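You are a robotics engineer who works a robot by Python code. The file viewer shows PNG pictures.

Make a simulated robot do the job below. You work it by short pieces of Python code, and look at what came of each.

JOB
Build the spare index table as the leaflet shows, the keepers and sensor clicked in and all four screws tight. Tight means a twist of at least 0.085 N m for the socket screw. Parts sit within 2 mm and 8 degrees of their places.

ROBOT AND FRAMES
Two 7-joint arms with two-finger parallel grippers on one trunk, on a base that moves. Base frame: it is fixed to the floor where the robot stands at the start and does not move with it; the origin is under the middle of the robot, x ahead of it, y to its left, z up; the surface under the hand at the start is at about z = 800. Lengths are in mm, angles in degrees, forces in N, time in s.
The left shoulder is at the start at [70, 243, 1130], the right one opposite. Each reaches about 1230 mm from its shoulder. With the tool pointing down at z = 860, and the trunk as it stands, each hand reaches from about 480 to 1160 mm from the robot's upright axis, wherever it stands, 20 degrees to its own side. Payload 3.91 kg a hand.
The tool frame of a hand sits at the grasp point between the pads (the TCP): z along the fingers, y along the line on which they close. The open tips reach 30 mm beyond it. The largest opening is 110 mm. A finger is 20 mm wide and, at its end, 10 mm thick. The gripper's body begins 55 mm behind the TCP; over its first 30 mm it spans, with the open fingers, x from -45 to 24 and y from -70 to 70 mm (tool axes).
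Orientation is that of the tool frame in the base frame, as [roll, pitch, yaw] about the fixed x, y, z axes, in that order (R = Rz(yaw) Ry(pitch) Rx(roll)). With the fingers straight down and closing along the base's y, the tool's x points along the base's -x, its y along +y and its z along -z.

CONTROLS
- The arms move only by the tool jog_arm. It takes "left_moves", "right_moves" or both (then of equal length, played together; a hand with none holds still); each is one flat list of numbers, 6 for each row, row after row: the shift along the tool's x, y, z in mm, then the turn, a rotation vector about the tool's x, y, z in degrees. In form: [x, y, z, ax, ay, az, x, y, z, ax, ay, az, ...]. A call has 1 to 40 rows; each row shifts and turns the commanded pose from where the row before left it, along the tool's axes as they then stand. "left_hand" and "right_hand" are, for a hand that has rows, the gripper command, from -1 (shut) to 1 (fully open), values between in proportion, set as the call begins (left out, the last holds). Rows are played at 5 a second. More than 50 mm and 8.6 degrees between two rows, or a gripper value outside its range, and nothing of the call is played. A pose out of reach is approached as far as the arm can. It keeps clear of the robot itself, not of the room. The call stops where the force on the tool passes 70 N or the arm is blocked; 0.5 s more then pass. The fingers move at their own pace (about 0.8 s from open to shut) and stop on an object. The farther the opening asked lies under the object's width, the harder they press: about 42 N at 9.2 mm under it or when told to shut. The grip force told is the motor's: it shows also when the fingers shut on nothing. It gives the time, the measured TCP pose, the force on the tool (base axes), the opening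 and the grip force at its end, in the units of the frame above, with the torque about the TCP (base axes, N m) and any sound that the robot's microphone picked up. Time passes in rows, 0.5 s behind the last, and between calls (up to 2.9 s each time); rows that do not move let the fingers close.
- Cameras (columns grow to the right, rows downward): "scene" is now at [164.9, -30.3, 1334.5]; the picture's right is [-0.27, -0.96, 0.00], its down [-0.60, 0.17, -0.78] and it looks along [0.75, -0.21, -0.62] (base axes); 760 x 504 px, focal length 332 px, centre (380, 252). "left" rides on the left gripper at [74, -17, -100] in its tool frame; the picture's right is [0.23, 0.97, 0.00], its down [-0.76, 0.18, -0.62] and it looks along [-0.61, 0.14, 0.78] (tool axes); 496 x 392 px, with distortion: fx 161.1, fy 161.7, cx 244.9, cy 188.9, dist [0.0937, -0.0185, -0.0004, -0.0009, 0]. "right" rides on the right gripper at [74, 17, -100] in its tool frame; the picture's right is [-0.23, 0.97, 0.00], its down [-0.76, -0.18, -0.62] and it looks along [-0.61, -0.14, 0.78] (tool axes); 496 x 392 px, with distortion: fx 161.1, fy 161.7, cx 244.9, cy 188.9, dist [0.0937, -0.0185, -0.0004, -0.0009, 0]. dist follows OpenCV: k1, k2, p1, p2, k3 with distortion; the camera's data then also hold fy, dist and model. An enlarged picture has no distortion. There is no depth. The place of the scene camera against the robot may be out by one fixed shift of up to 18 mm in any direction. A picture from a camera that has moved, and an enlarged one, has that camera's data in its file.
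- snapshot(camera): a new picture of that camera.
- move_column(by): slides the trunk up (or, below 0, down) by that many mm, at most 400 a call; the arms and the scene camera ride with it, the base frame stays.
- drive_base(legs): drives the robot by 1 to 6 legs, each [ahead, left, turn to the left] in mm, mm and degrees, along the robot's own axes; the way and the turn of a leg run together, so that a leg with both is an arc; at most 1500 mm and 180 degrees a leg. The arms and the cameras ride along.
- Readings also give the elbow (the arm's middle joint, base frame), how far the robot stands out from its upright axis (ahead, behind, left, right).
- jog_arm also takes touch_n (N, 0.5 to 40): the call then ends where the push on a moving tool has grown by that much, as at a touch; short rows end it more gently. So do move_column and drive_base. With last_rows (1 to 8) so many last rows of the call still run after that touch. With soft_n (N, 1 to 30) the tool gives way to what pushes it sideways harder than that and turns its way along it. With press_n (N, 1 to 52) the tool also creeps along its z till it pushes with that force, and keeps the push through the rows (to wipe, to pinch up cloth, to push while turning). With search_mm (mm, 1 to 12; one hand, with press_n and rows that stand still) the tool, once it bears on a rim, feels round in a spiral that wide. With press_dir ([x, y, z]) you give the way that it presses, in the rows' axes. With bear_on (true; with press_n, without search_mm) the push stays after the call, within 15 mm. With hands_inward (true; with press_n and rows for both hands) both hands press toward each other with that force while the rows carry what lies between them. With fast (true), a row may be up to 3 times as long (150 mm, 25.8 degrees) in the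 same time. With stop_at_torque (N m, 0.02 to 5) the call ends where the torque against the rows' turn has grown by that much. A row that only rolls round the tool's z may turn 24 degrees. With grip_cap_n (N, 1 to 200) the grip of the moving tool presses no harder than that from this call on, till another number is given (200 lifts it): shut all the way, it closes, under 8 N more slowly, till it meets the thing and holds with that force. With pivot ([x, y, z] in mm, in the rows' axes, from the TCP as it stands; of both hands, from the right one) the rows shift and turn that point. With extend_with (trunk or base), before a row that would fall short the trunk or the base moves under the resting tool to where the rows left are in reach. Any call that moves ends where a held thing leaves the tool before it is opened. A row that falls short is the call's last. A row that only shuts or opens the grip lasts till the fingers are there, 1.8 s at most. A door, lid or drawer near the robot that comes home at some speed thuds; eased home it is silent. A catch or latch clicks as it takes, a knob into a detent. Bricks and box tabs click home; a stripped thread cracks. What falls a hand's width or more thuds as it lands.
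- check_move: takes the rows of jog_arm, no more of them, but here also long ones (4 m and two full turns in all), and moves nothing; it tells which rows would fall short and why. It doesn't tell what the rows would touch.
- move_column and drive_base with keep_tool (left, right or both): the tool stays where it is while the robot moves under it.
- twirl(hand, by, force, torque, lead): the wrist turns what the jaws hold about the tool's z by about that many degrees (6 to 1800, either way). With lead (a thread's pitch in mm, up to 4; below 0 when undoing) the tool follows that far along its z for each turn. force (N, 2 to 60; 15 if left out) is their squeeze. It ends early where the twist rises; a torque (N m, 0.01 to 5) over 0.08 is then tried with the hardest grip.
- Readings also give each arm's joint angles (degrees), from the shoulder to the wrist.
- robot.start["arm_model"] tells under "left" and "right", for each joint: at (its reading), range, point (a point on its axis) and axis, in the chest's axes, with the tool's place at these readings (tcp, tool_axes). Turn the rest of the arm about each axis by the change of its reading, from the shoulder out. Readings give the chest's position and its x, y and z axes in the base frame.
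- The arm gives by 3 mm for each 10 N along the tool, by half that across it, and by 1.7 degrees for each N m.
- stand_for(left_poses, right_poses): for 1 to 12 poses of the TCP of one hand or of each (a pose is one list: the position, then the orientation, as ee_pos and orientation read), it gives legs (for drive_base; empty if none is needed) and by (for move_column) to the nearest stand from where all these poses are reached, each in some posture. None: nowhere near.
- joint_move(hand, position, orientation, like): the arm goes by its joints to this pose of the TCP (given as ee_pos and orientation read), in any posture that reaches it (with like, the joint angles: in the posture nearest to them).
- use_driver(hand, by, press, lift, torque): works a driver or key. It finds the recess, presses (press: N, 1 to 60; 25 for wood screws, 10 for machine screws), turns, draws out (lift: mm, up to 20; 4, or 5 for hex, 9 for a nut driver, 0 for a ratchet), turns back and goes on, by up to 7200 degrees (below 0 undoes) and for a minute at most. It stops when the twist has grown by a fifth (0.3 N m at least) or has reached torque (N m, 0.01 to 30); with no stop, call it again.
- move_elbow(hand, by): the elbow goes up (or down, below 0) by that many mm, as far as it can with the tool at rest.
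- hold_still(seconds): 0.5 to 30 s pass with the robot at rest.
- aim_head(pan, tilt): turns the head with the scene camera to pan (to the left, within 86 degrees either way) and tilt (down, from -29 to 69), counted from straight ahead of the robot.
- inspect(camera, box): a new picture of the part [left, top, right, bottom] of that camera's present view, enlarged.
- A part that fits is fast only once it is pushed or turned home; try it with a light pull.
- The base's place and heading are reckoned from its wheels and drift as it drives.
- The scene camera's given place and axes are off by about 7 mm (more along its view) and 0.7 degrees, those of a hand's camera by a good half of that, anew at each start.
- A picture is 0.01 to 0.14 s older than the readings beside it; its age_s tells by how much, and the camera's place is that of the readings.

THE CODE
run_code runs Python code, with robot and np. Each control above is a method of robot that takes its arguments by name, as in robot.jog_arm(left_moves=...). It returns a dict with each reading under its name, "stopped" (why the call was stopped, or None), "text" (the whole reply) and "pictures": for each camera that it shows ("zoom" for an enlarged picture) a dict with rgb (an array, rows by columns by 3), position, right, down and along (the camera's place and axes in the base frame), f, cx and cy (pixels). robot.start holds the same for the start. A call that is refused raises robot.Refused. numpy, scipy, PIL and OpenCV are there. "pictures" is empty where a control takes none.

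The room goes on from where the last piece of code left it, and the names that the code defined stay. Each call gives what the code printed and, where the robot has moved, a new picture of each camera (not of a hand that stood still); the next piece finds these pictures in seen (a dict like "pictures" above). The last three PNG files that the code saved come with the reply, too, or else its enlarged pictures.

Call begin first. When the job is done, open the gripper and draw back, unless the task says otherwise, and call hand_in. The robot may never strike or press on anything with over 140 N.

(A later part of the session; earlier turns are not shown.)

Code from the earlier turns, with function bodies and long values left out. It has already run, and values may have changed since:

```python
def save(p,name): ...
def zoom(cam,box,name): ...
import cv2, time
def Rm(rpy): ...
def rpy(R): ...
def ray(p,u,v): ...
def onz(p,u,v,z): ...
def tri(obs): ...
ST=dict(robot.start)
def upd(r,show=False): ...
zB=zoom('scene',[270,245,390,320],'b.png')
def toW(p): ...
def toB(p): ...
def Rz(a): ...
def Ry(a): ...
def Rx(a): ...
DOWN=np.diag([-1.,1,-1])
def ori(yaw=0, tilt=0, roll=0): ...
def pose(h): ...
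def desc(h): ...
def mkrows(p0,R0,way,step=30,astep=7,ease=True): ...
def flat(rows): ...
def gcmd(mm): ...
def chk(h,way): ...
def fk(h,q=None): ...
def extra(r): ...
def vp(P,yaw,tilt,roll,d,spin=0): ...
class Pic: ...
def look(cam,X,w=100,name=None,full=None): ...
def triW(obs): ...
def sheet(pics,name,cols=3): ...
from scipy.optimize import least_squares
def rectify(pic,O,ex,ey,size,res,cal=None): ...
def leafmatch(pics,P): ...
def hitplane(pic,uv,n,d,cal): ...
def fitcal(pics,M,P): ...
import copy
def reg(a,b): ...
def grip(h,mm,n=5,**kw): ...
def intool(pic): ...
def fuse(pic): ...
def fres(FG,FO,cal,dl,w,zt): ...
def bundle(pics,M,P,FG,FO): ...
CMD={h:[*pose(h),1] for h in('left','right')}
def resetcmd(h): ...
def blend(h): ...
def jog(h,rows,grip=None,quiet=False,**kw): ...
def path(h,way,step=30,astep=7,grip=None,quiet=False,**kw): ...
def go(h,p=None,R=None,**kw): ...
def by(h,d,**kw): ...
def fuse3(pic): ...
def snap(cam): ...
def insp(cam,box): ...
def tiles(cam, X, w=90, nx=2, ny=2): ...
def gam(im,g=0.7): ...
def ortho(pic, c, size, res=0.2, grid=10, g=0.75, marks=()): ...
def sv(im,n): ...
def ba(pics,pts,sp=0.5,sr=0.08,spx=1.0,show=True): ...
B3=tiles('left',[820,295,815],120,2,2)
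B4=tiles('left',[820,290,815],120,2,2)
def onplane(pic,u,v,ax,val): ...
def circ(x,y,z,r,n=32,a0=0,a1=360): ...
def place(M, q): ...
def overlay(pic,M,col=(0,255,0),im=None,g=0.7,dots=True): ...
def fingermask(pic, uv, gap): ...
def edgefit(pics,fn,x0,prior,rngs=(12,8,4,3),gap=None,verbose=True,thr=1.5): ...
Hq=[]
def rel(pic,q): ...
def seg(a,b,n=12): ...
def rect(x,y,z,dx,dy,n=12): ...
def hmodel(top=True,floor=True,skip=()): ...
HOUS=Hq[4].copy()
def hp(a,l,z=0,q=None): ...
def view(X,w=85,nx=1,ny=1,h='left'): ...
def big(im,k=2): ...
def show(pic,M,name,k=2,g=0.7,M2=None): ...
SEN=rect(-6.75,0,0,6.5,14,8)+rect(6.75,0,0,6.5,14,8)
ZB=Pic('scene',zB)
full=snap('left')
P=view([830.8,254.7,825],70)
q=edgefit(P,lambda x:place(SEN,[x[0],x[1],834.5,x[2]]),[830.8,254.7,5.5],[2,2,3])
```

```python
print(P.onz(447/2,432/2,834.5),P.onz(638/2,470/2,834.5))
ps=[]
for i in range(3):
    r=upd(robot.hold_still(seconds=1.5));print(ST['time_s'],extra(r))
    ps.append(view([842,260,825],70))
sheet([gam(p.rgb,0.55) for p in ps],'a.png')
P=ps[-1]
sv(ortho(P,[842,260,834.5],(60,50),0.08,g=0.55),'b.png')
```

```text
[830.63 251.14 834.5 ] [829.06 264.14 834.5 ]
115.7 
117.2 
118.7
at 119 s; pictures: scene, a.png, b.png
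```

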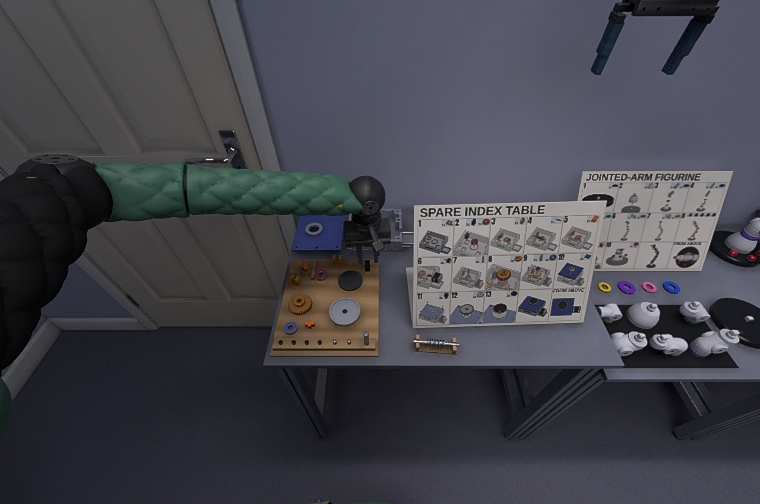

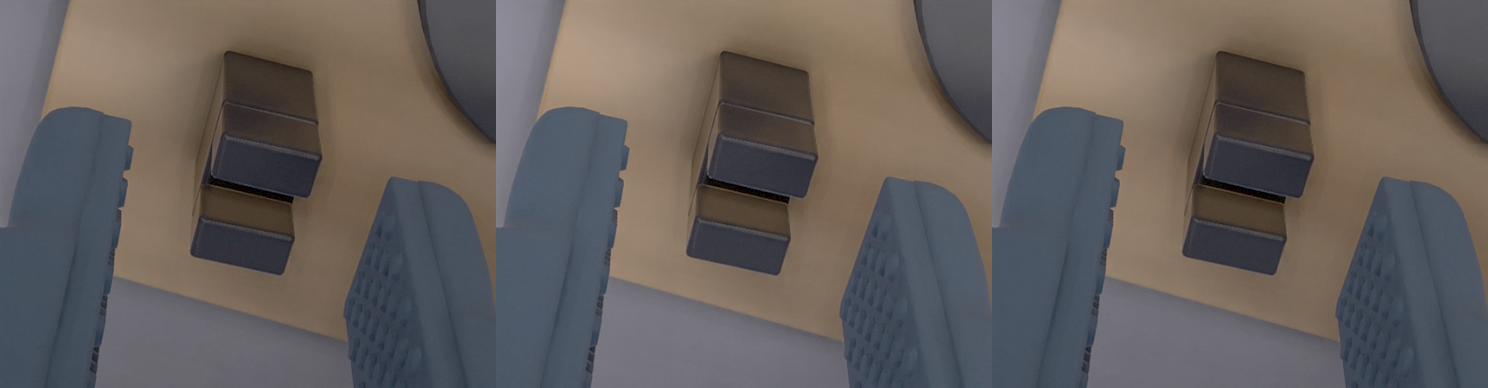

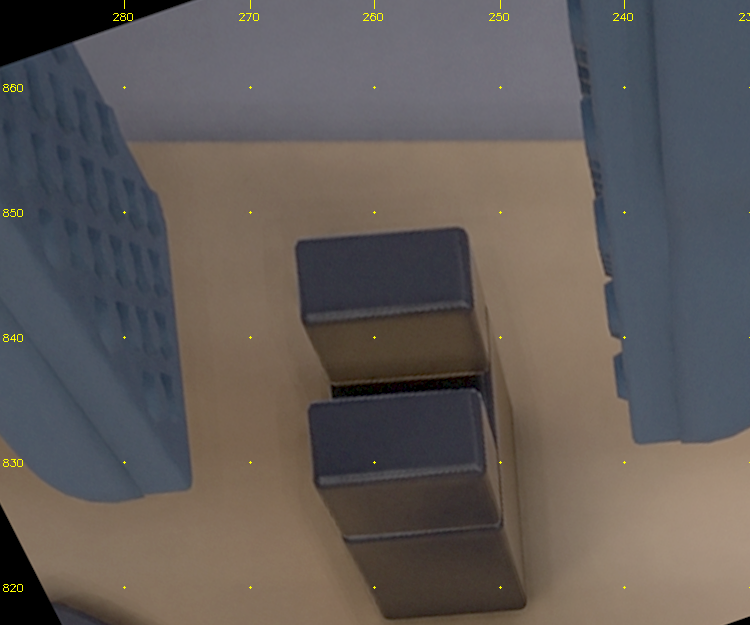

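```python
def view(X,w=85,nx=1,ny=1,h='left',wait=True):
    if wait: upd(robot.hold_still(seconds=0.5))
    p=tiles(h,X,w,nx,ny) if nx*ny>1 else look(h,X,w); p.gap=ST[h+'_finger_gap']; return p
def fitxy(P,M,q,pr=(2,2,3),**kw):
    x=edgefit(P,lambda x:place(M,[x[0],x[1],q[2],x[2]]),[q[0],q[1],q[3]],pr,**kw); return np.array([x[0],x[1],q[2],x[2]])
q=fitxy(P,SEN,[838.6,258.7,834.5,4.8],rngs=(5,3,2))
go('left',[q[0],q[1],872],ori(q[3]))
P=view(q[:3],70);q=fitxy(P,SEN,q,rngs=(8,5,3,2));print(P.tool[0])
assert np.linalg.norm(q[:2]-P.tool[0][:2])<2
r=go('left',[q[0],q[1],850],ori(q[3]),step=6,touch_n=5)
P1=view(q[:3],70)
grip('left',0,n=7)
zg=np.mean([pose('left')[0][2],CMD['left'][0][2],P1.tool[0][2]]);print('zg',zg)
by('left',[0,0,60],step=12)
P2=view(CMD['left'][0]-[0,0,25],70)
sheet([gam(P.rgb,.55),gam(P1.rgb,.55),gam(P2.rgb,.55)],'a.png')
```

```text
fit [838.46 258.72   4.5 ] n 59 of 64 med|r| 0.59 in1px 0.75
left p=[839.38 259.33 872.  ] yaw=4.70 tilt=0.10 roll=0.20 gap=29.6 gf=0.0 F=[ 0.17 -0.14 -0.3 ] T=[0.01 0.02 0.  ]
fit [839.26 258.61   4.69] n 59 of 64 med|r| 0.62 in1px 0.78
[839.15 258.57 872.47]
left p=[839.34 258.66 849.5 ] yaw=4.70 tilt=0.10 roll=0.20 gap=29.6 gf=0.1 F=[0.11 0.49 0.  ] T=[-0.02 -0.01 -0.01]
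left p=[839.46 258.39 850.6 ] yaw=4.70 tilt=-0.00 roll=-0.30 gap=13.2 gf=42.3 F=[-1.2   0.24  0.2 ] T=[-0.01  0.01 -0.01]
zg 850.2191204301445
left p=[840.4  257.49 910.4 ] yaw=4.70 tilt=-0.00 roll=-0.30 gap=13.2 gf=41.9 F=[ 0.28 -0.64  0.7 ] T=[-0.    0.01 -0.01]
at 126 s; pictures: scene, left, a.png
```

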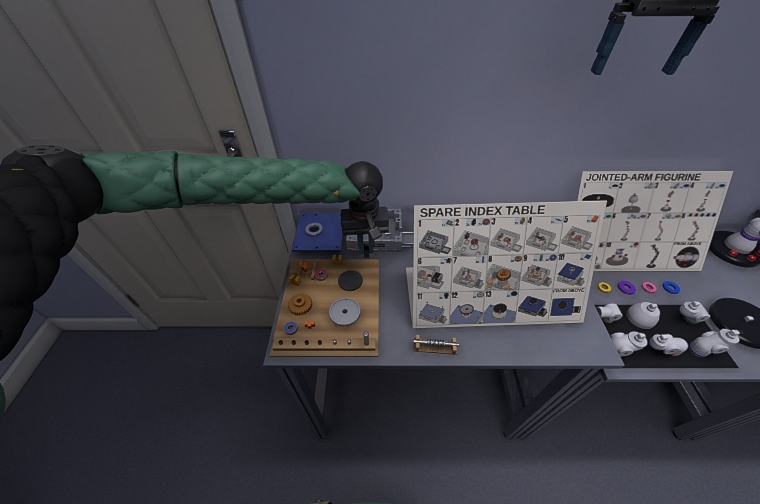

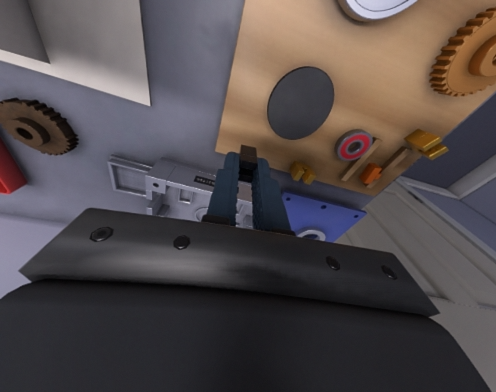

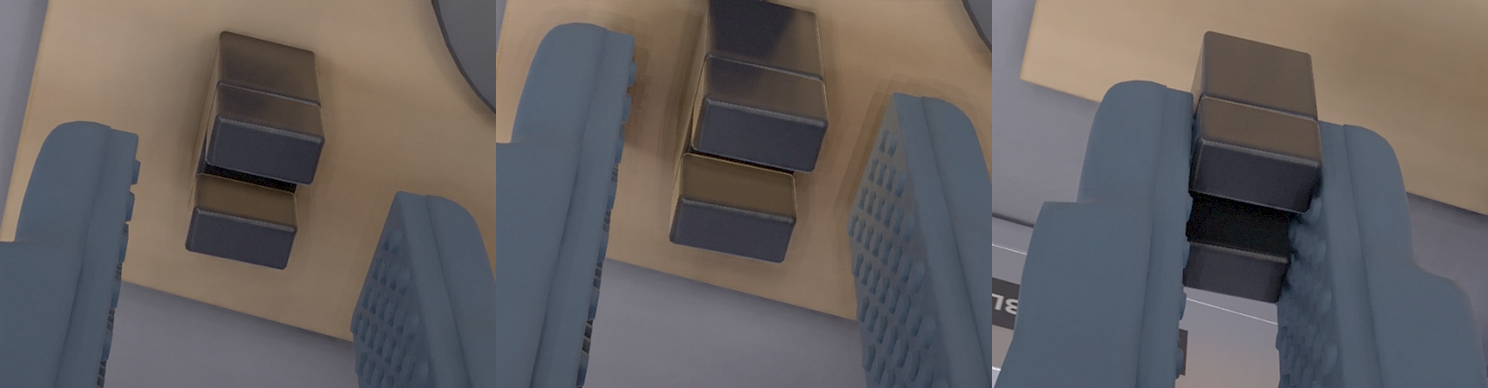

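```python
def inhand(pic):
    d=intool(pic);d.on=DOWN@d.on;d.Rn=DOWN@d.Rn;d.gap=None;return d
def boxedges(dx,dy,z0,z1): # the edges of the camera-side face
    return [seg([-dx/2,-dy/2,z0],[-dx/2,dy/2,z0]),seg([-dx/2,-dy/2,z0],[-dx/2,-dy/2,z1]),seg([-dx/2,dy/2,z0],[-dx/2,dy/2,z1])]
SENM=SEN+boxedges(20,14,-26.5,-10)
T=inhand(P2);qh=edgefit(T,lambda x:place(SENM,x),[0,0,-15.7,0],[1.5,1,1,1.5],rngs=(8,5,3,2))
a=show(T,place(SENM,qh),None,g=0.55)
tg=hp(30.6,48.6,-30)
path('left',[([tg[0],tg[1],912],ori(HOUS[3])),([tg[0],tg[1],872],ori(HOUS[3]))],step=20)
P=view(hp(10,25,-25),100,2,2)
q=edgefit(P,lambda q:place(hmodel(skip='S'),q),HOUS,[2,2,2,1])
sv(a,'a.png');show(P,place(hmodel(),q),'b.png',k=1.5);print(P.tool[0],hp(30.6,48.6,-30,q))
```

```text
fit [ -1.38  -0.33 -13.84  -1.49] n 54 of 100 med|r| 0.25 in1px 0.74
left p=[1011.52  287.94  872.2 ] yaw=-0.70 tilt=0.10 roll=-0.10 gap=13.2 gf=41.6 F=[ 0.8  -1.07 -0.8 ] T=[0.   0.02 0.02]
fit [979.82 238.75 843.79  -0.77] n 67 of 192 med|r| 0.47 in1px 0.66
[1011.68  287.76  872.59] [1011.07  286.94  813.79]
at 129 s; pictures: scene, left, a.png, b.png
```

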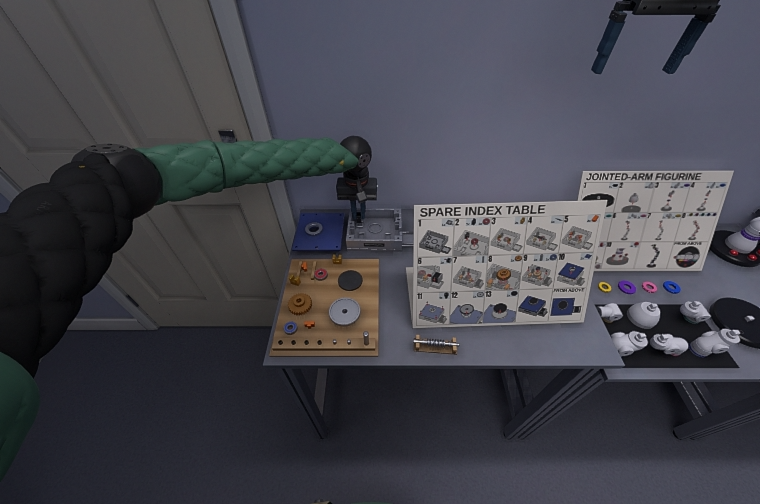

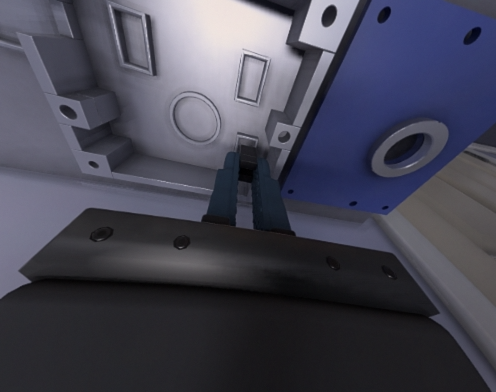

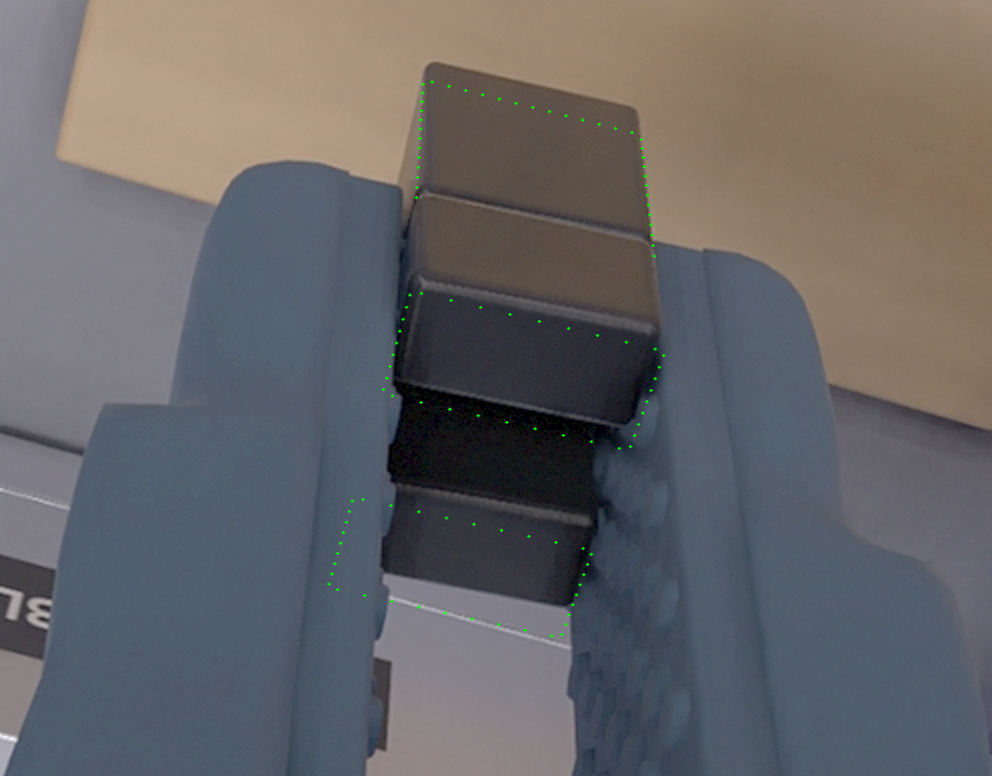

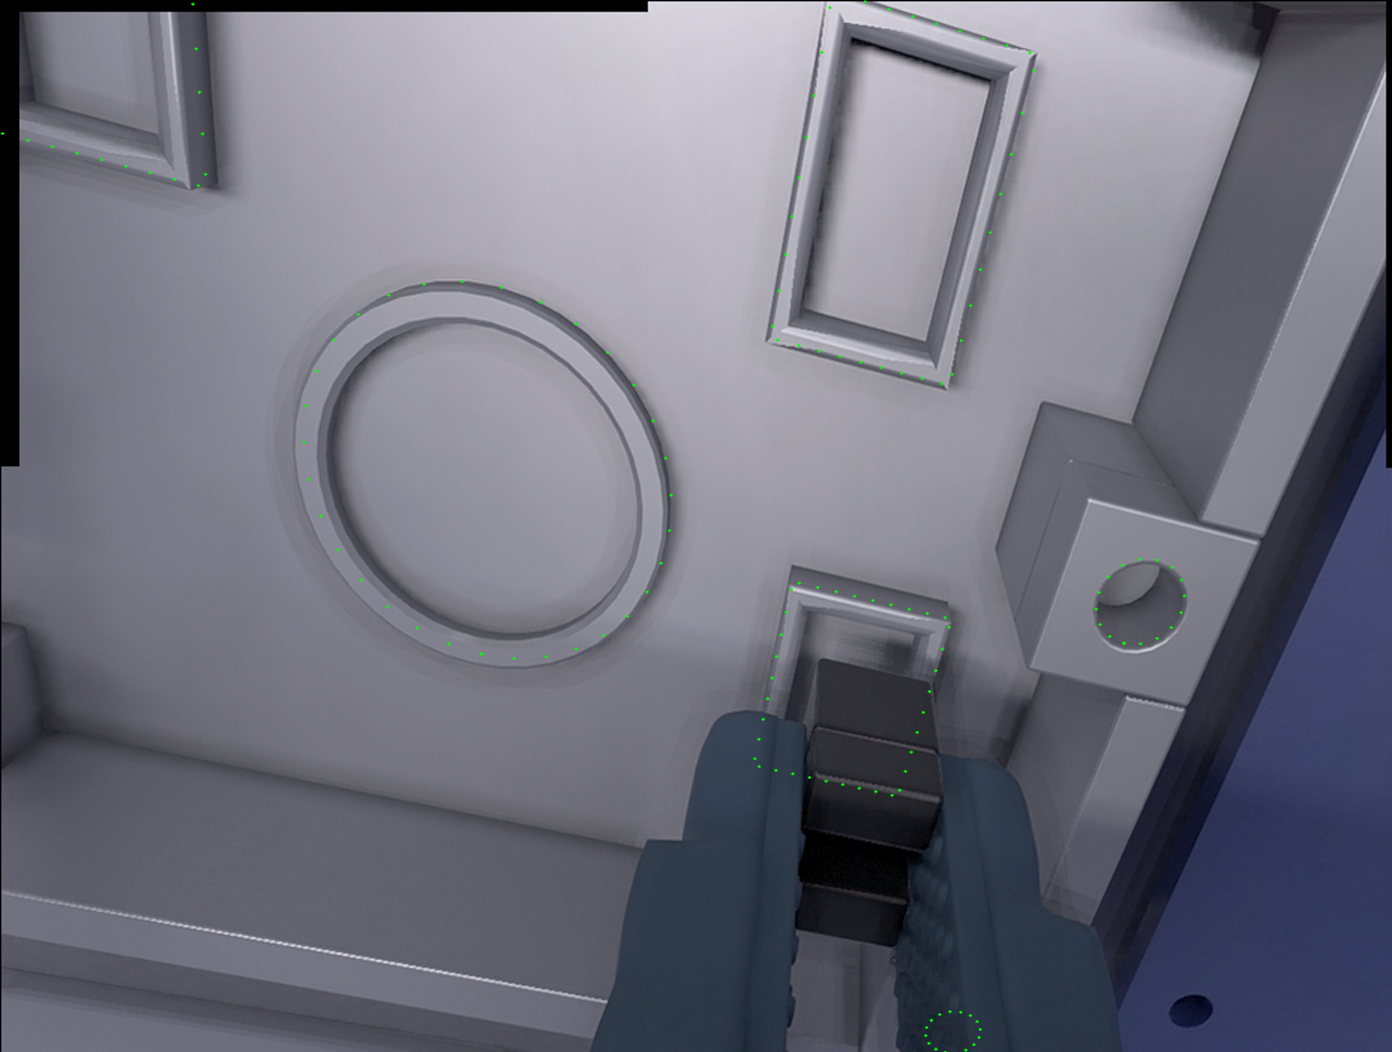

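```python
def ptfit(P,pairs,q0,prior,k=1):
    X=np.array([p[0] for p in pairs],float);uv=(np.array([p[1] for p in pairs],float)+.5)/k-.5;q0=np.array(q0,float)
    f=lambda q:np.r_[(P.proj(place([X],q)[0])-uv).ravel(),(q-q0)/np.array(prior,float)]
    s=least_squares(f,q0,loss='soft_l1',f_scale=1.5);print('pt',s.x,'res',np.round(np.linalg.norm(s.fun[:-4].reshape(-1,2),axis=1),1));return s.x
qh=ptfit(T,[((-10,-7,0),(411,277)),((-10,7,0),(663,326)),((-3.5,-7,0),(392,381)),((-3.5,7,0),(638,428)),((10,7,0),(575,606)),((-10,-7,-26.5),(425,62)),((-10,7,-26.5),(639,106))],[0,0,-15.7,0],[2,2,0.5,1],2)
q=ptfit(P,[((0,72,0),(1141,606)),((-9,30.1,-30),(766,341)),((-9,50.9,-30),(947,389)),((-39.8,50.9,-30),(1037,52)),((-9,-30.1,-30),(192,189)),((17.3,38.2,-30),(789,588)),((17.3,59,-30),(951,622))],HOUS,[3,3,1,1],1.5)
show(P,place(hmodel(),q),'b.png',k=1.5);show(T,place(SENM,qh),'a.png',g=0.55);print(P.tool[0],hp(30.6,48.6,-30,q),CMD['left'][0])
```

```text
pt [ -1.57   0.14 -15.78   1.05] res [1.2 1.5 2.5 2.2 4.1 3.1 4.1]
pt [979.78 238.4  846.1   -0.62] res [1.2 0.7 0.8 0.6 0.8 1.3 1.4]
[1011.68  287.76  872.59] [1010.9   286.67  816.1 ] [1011.64  287.34  872.03]
at 129 s; pictures: b.png, a.png
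```

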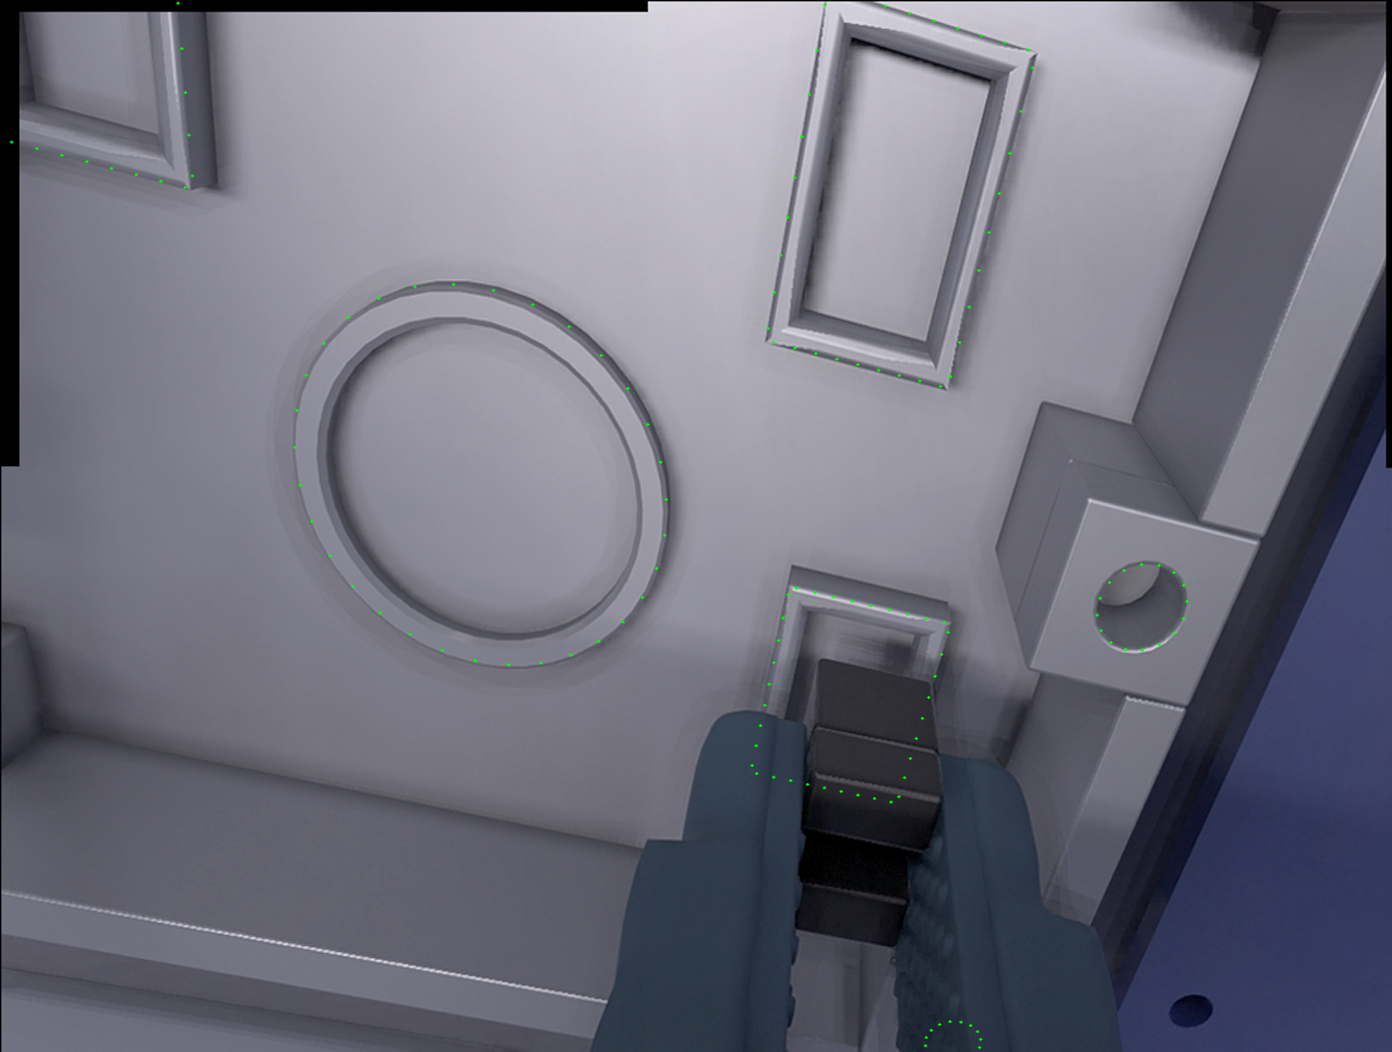

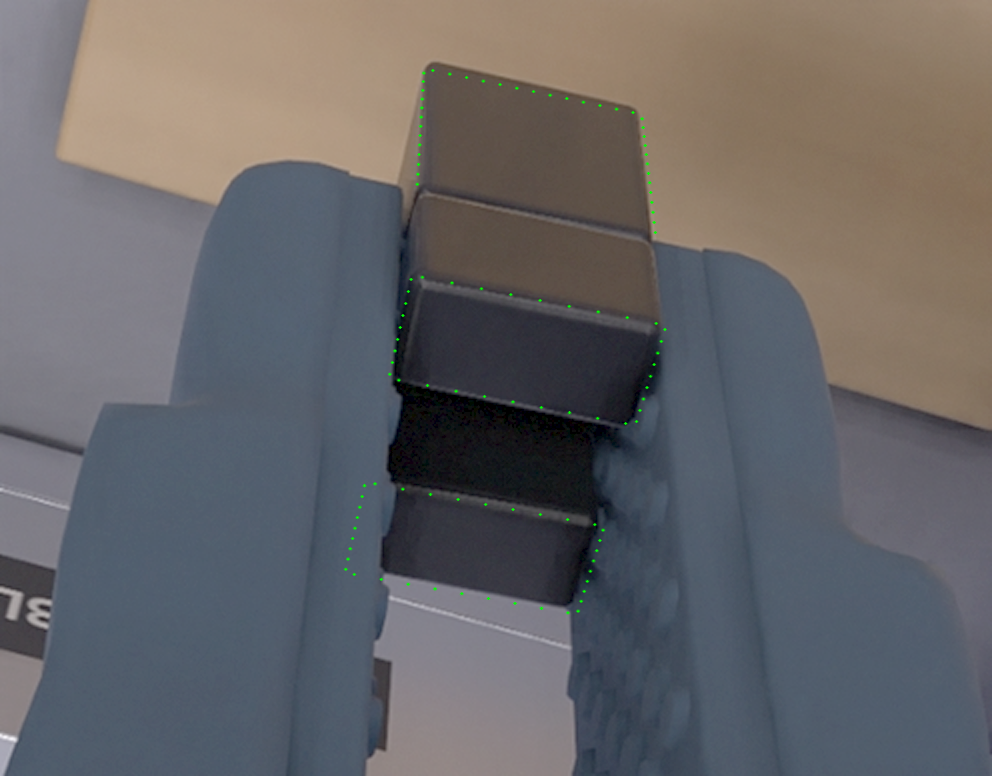

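```python
HOUS=np.array([980.0,238.7,845.5,-0.8])
go('left',[1012.7,286.5,860.5],ori(-0.9),step=4,touch_n=4)
P=view(hp(20,48.6,-27),50);sv(big(gam(P.rgb,0.6)),'a.png')
```

```text
left p=[1012.68  285.29  861.9 ] yaw=-0.70 tilt=0.10 roll=-0.10 gap=13.2 gf=42.0 F=[-0.27 -0.12  1.1 ] T=[ 0.02  0.04 -0.02]
at 131 s; pictures: scene, left, a.png
```

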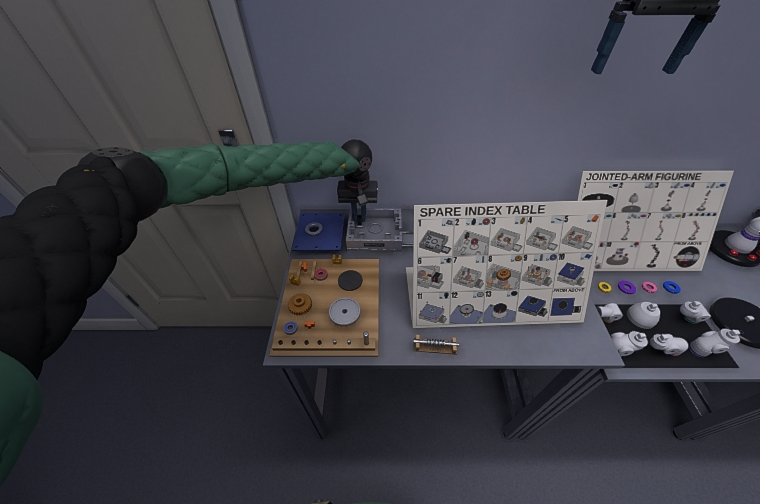

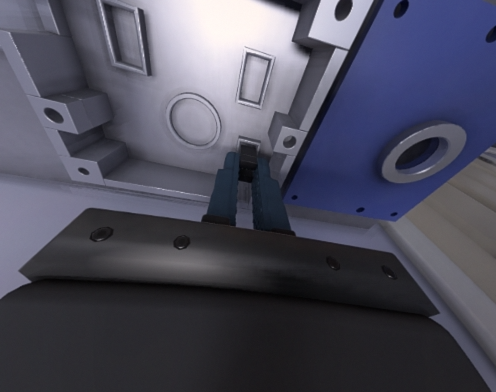

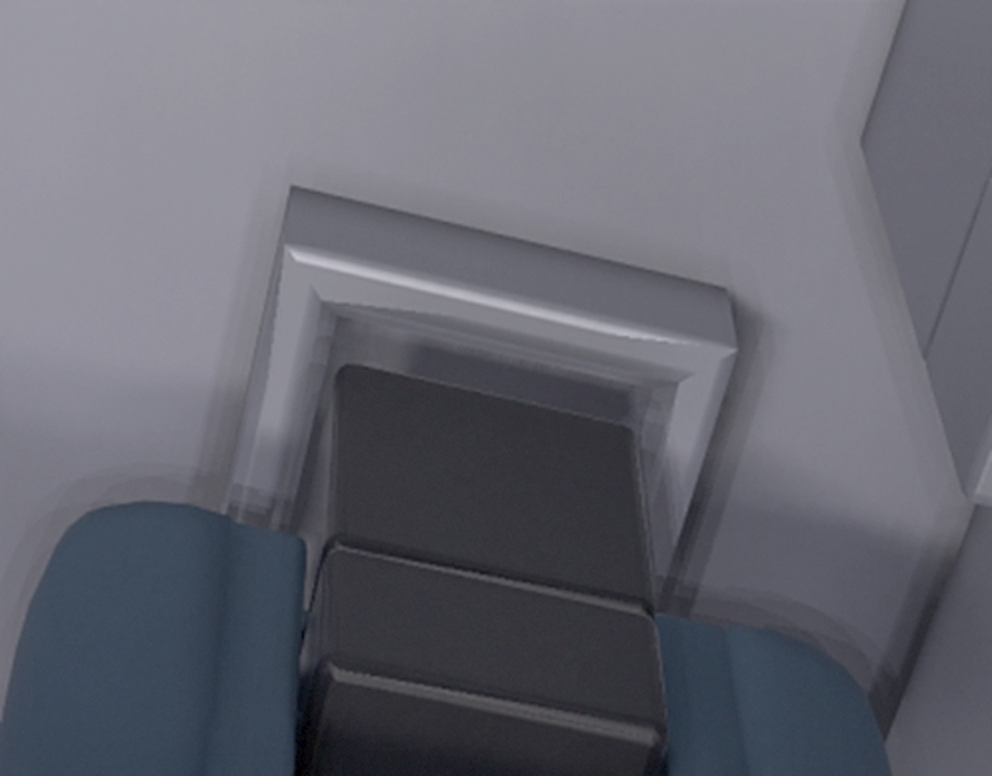

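```python
zt=P.tool[0][2]
a,b=P.onz(284/2,245/2,815.5),P.onz(738/2,349/2,815.5);c,d=P.onz(337/2,365/2,zt-42.2),P.onz(637/2,429/2,zt-42.2)
print(a,b,c,d,'offset',(c+d)/2-(a+b)/2-[3.3,0,0])
def down(h,dz,tn=5,step=1.5,**kw):
    p,R=CMD[h][:2];n=int(np.ceil(dz/step));rows=[np.r_[R.T@np.array([0,0,-dz/n]),0,0,0]]*n
    return jog(h,rows,touch_n=tn,**kw)
def still(h='left',s=0.6):
    r=upd(robot.hold_still(seconds=s));print(desc(h),extra(r));return r
def extra(r):
    L=[l for l in r['text'].split('\n') if l.strip() and l!=r['stopped'] and not any(l.startswith(k) for k in('time_s','left_','right_','trunk','robot x','stands','chest','head pan','left joints allow','right joints allow'))]
    return ' | '.join(L)
r=down('left',10,5,1);still()
P=view(hp(20,48.6,-27),50);sv(big(gam(P.rgb,0.6)),'a.png')
```

```text
[997.51 275.82 815.5 ] [997.69 296.9  815.5 ] [1000.84  279.02  819.34] [1000.8   292.8   819.34] offset [-0.08 -0.45  3.84]
  >> stopped in row 4 (left hand): the force on the tool changed by as much as was asked; the commanded pose now lies on the row's line, as far along as the tool got | 
left p=[1012.41  285.17  861.6 ] yaw=-0.70 tilt=-0.00 roll=-0.10 gap=13.2 gf=42.4 F=[-1.06  0.19 -0.3 ] T=[-0.01  0.05 -0.01]
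left p=[1012.41  285.17  861.7 ] yaw=-0.70 tilt=-0.00 roll=-0.10 gap=13.2 gf=42.8 F=[-0.65 -0.5  -0.1 ] T=[0.01 0.   0.02]
at 133 s; pictures: scene, a.png
```

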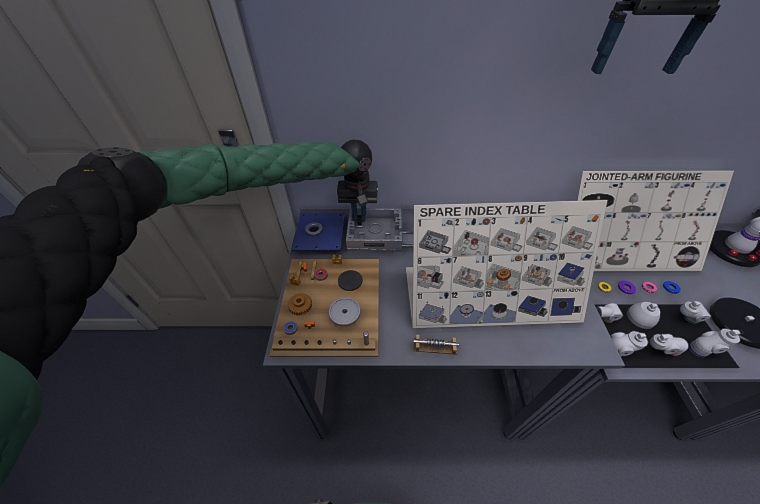

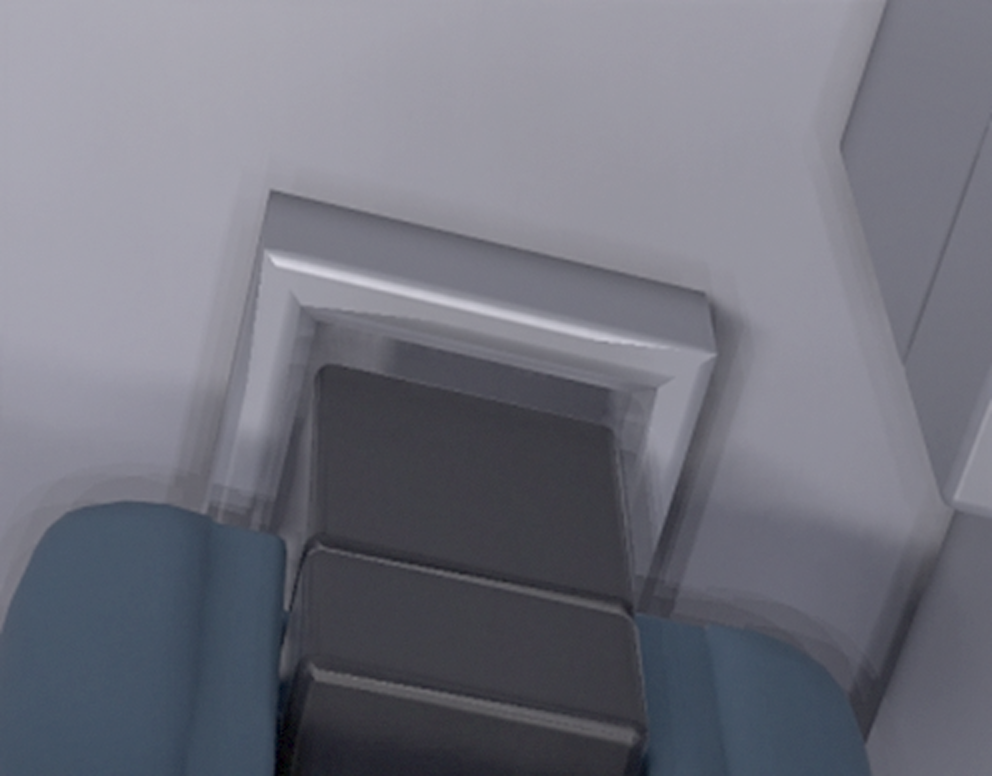

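```python
by('left',[0,0,2]);by('left',[-2.0,0.5,0])
P=view(hp(20,48.6,-27),50)
r=down('left',10,5,1);still()
P2=view(hp(20,48.6,-27),50);sheet([big(gam(P.rgb,0.6)),big(gam(P2.rgb,0.6))],'a.png')
```

```text
left p=[1012.82  286.22  861.9 ] yaw=-0.70 tilt=0.10 roll=-0.10 gap=13.2 gf=41.9 F=[-0.23 -0.21  0.1 ] T=[0.02 0.02 0.  ]
left p=[1010.89  286.9   862.4 ] yaw=-0.60 tilt=0.10 roll=-0.10 gap=13.2 gf=41.9 F=[ 0.02 -0.54 -0.3 ] T=[0.03 0.01 0.01]
  >> stopped in row 10 (left hand): the force on the tool changed by as much as was asked; the commanded pose now lies on the row's line, as far along as the tool got | heard: snap
left p=[1011.34  285.36  854.3 ] yaw=-0.70 tilt=0.20 roll=-0.20 gap=13.2 gf=41.8 F=[ 3.6 -0.5 -1.3] T=[-0.07 -0.03 -0.03]
left p=[1011.34  285.36  854.3 ] yaw=-0.70 tilt=0.20 roll=-0.20 gap=13.2 gf=42.0 F=[ 3.73 -0.55 -0.4 ] T=[-0.03 -0.08 -0.03]
at 139 s; pictures: scene, left, a.png
```

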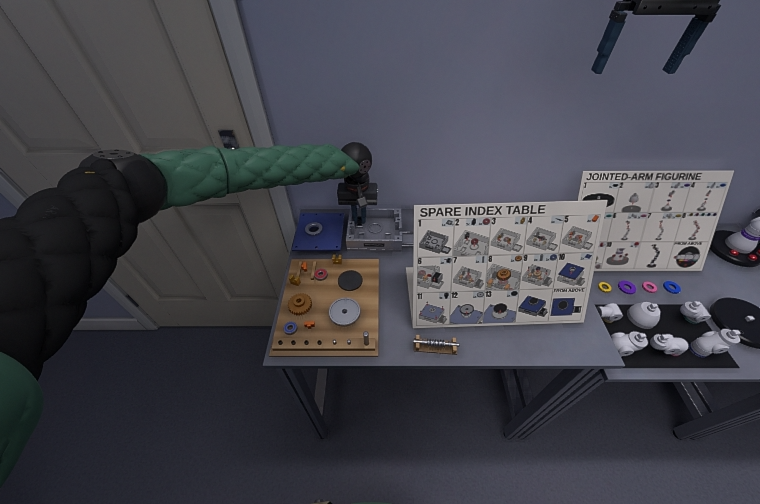

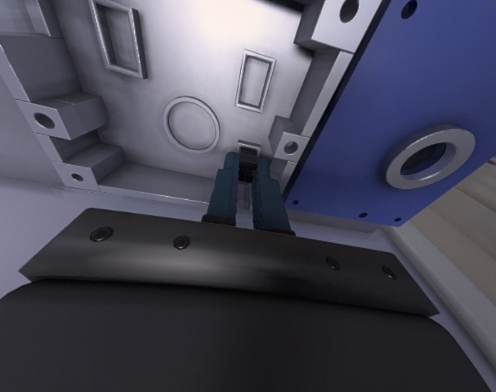

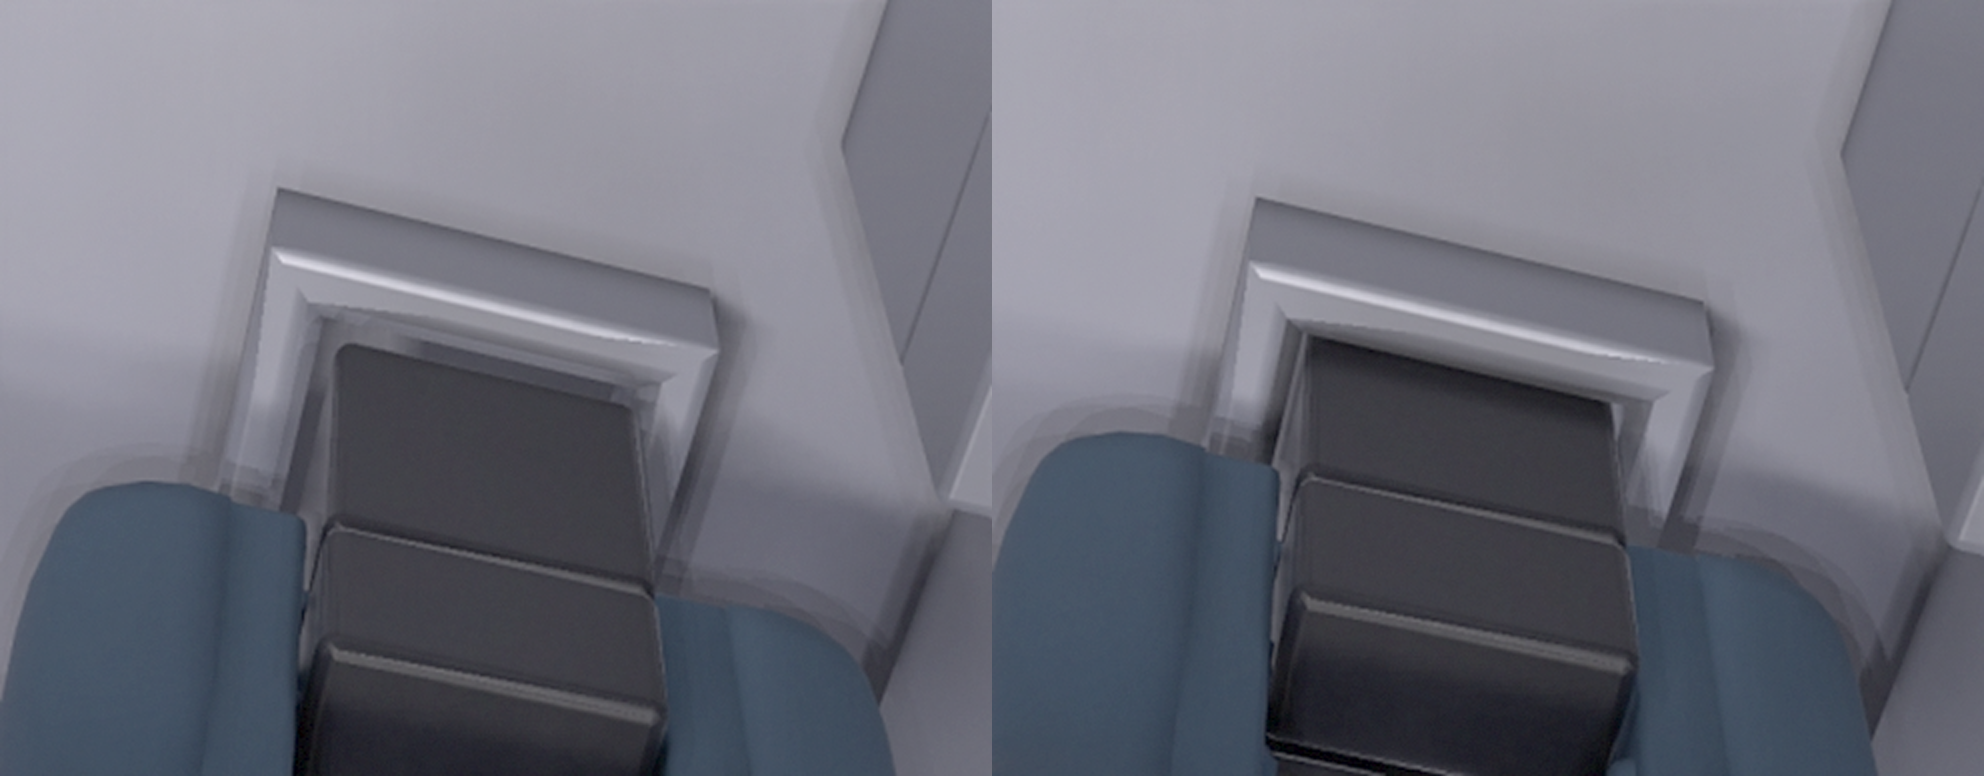

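```python
r=down('left',8,15,1);still()
r=jog('left',[np.array([0,0,-0.6,0,0,0])]*2);still()
P=view(hp(20,48.6,-27),50);sv(big(gam(P.rgb,0.6)),'a.png')
```

```text
>> stopped in row 8 (left hand): the force on the tool changed by as much as was asked; the commanded pose now lies on the row's line, as far along as the tool got | 
left p=[1011.44  285.4   854.3 ] yaw=-0.70 tilt=0.10 roll=-0.20 gap=13.2 gf=42.2 F=[-0.17 -0.62 -0.5 ] T=[ 0.   -0.01  0.02]
left p=[1011.34  285.36  854.3 ] yaw=-0.70 tilt=0.20 roll=-0.20 gap=13.2 gf=42.4 F=[ 2.8  -0.41 -1.9 ] T=[-0.08 -0.07 -0.03] 
left p=[1011.34  285.36  854.3 ] yaw=-0.70 tilt=0.20 roll=-0.20 gap=13.2 gf=41.6 F=[ 4.66 -1.67 -3.1 ] T=[-0.06 -0.2  -0.01]
left p=[1011.3   285.45  854.3 ] yaw=-0.70 tilt=0.20 roll=-0.20 gap=13.2 gf=42.0 F=[ 4.64 -1.14 -4.4 ] T=[-0.07 -0.06  0.01]
at 143 s; pictures: scene, a.png
```

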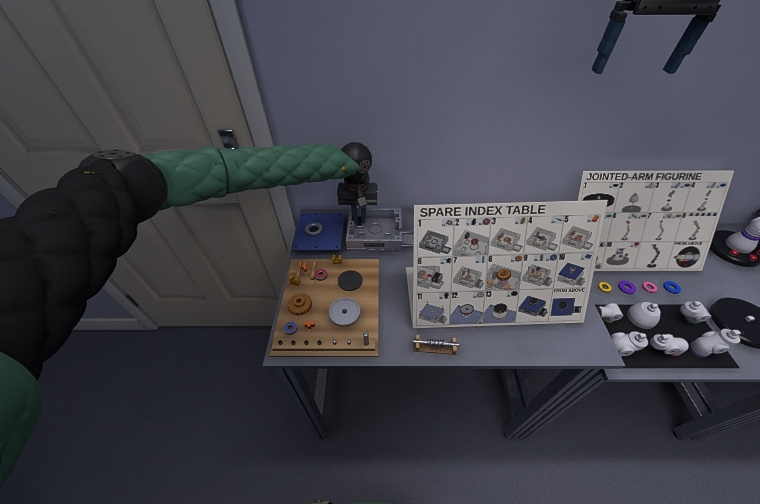

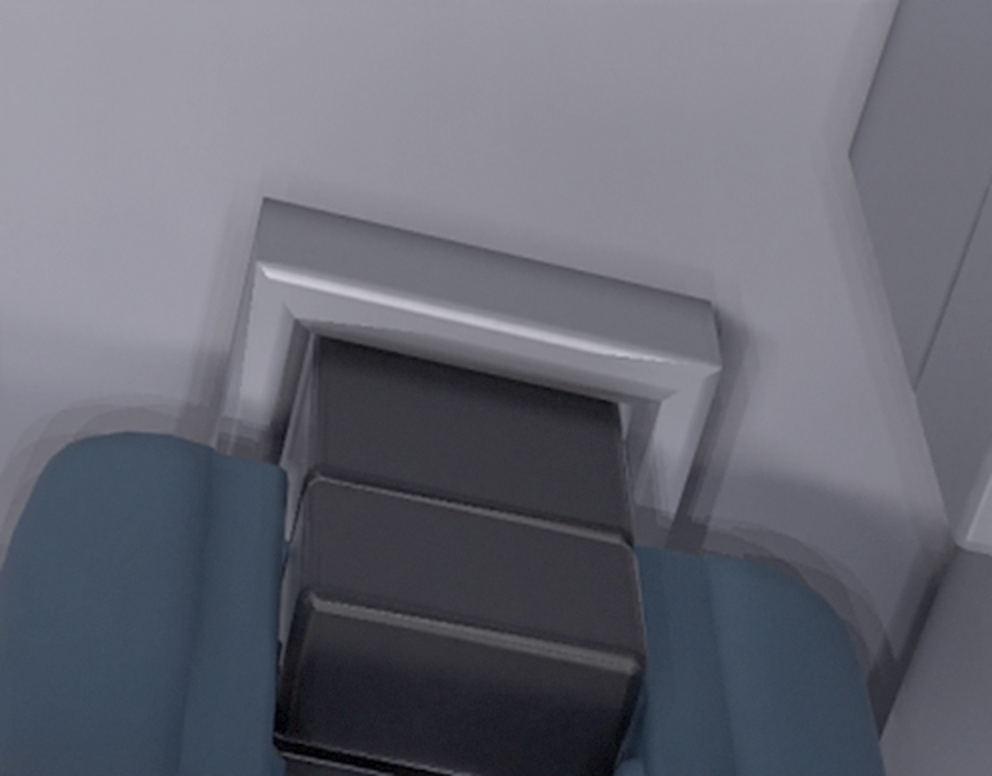

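```python
jog('left',[np.array([0,0,1.2,0,0,0])],quiet=True)
grip('left',20,n=4)
by('left',[0,0,55],step=12)
Pc=view(hp(25,40,-20),80)
path('left',[([900,340,915],ori(45)),([812.8,383.6,875],ori(90))],grip=gcmd(48))
P=view([812.8,383.6,816],80)
sheet([big(gam(Pc.rgb)),ortho(P,[812.8,383.6,816],(70,60),0.08,grid=5)],'a.png')
```

```text
left p=[1009.66  286.47  854.8 ] yaw=-1.10 tilt=0.20 roll=-0.10 gap=20.2 gf=0.1 F=[0.78 1.21 0.1 ] T=[-0.04  0.02  0.  ]
left p=[1011.72  285.74  910.4 ] yaw=-1.10 tilt=0.20 roll=-0.10 gap=20.2 gf=0.1 F=[-0.25  0.33  0.  ] T=[-0.03 -0.   -0.02]
left p=[812.49 384.32 876.3 ] yaw=89.70 tilt=0.20 roll=0.20 gap=48.3 gf=0.1 F=[ 0.46  0.2  -0.6 ] T=[-0.02 -0.01  0.  ]
at 151 s; pictures: scene, left, a.png
```

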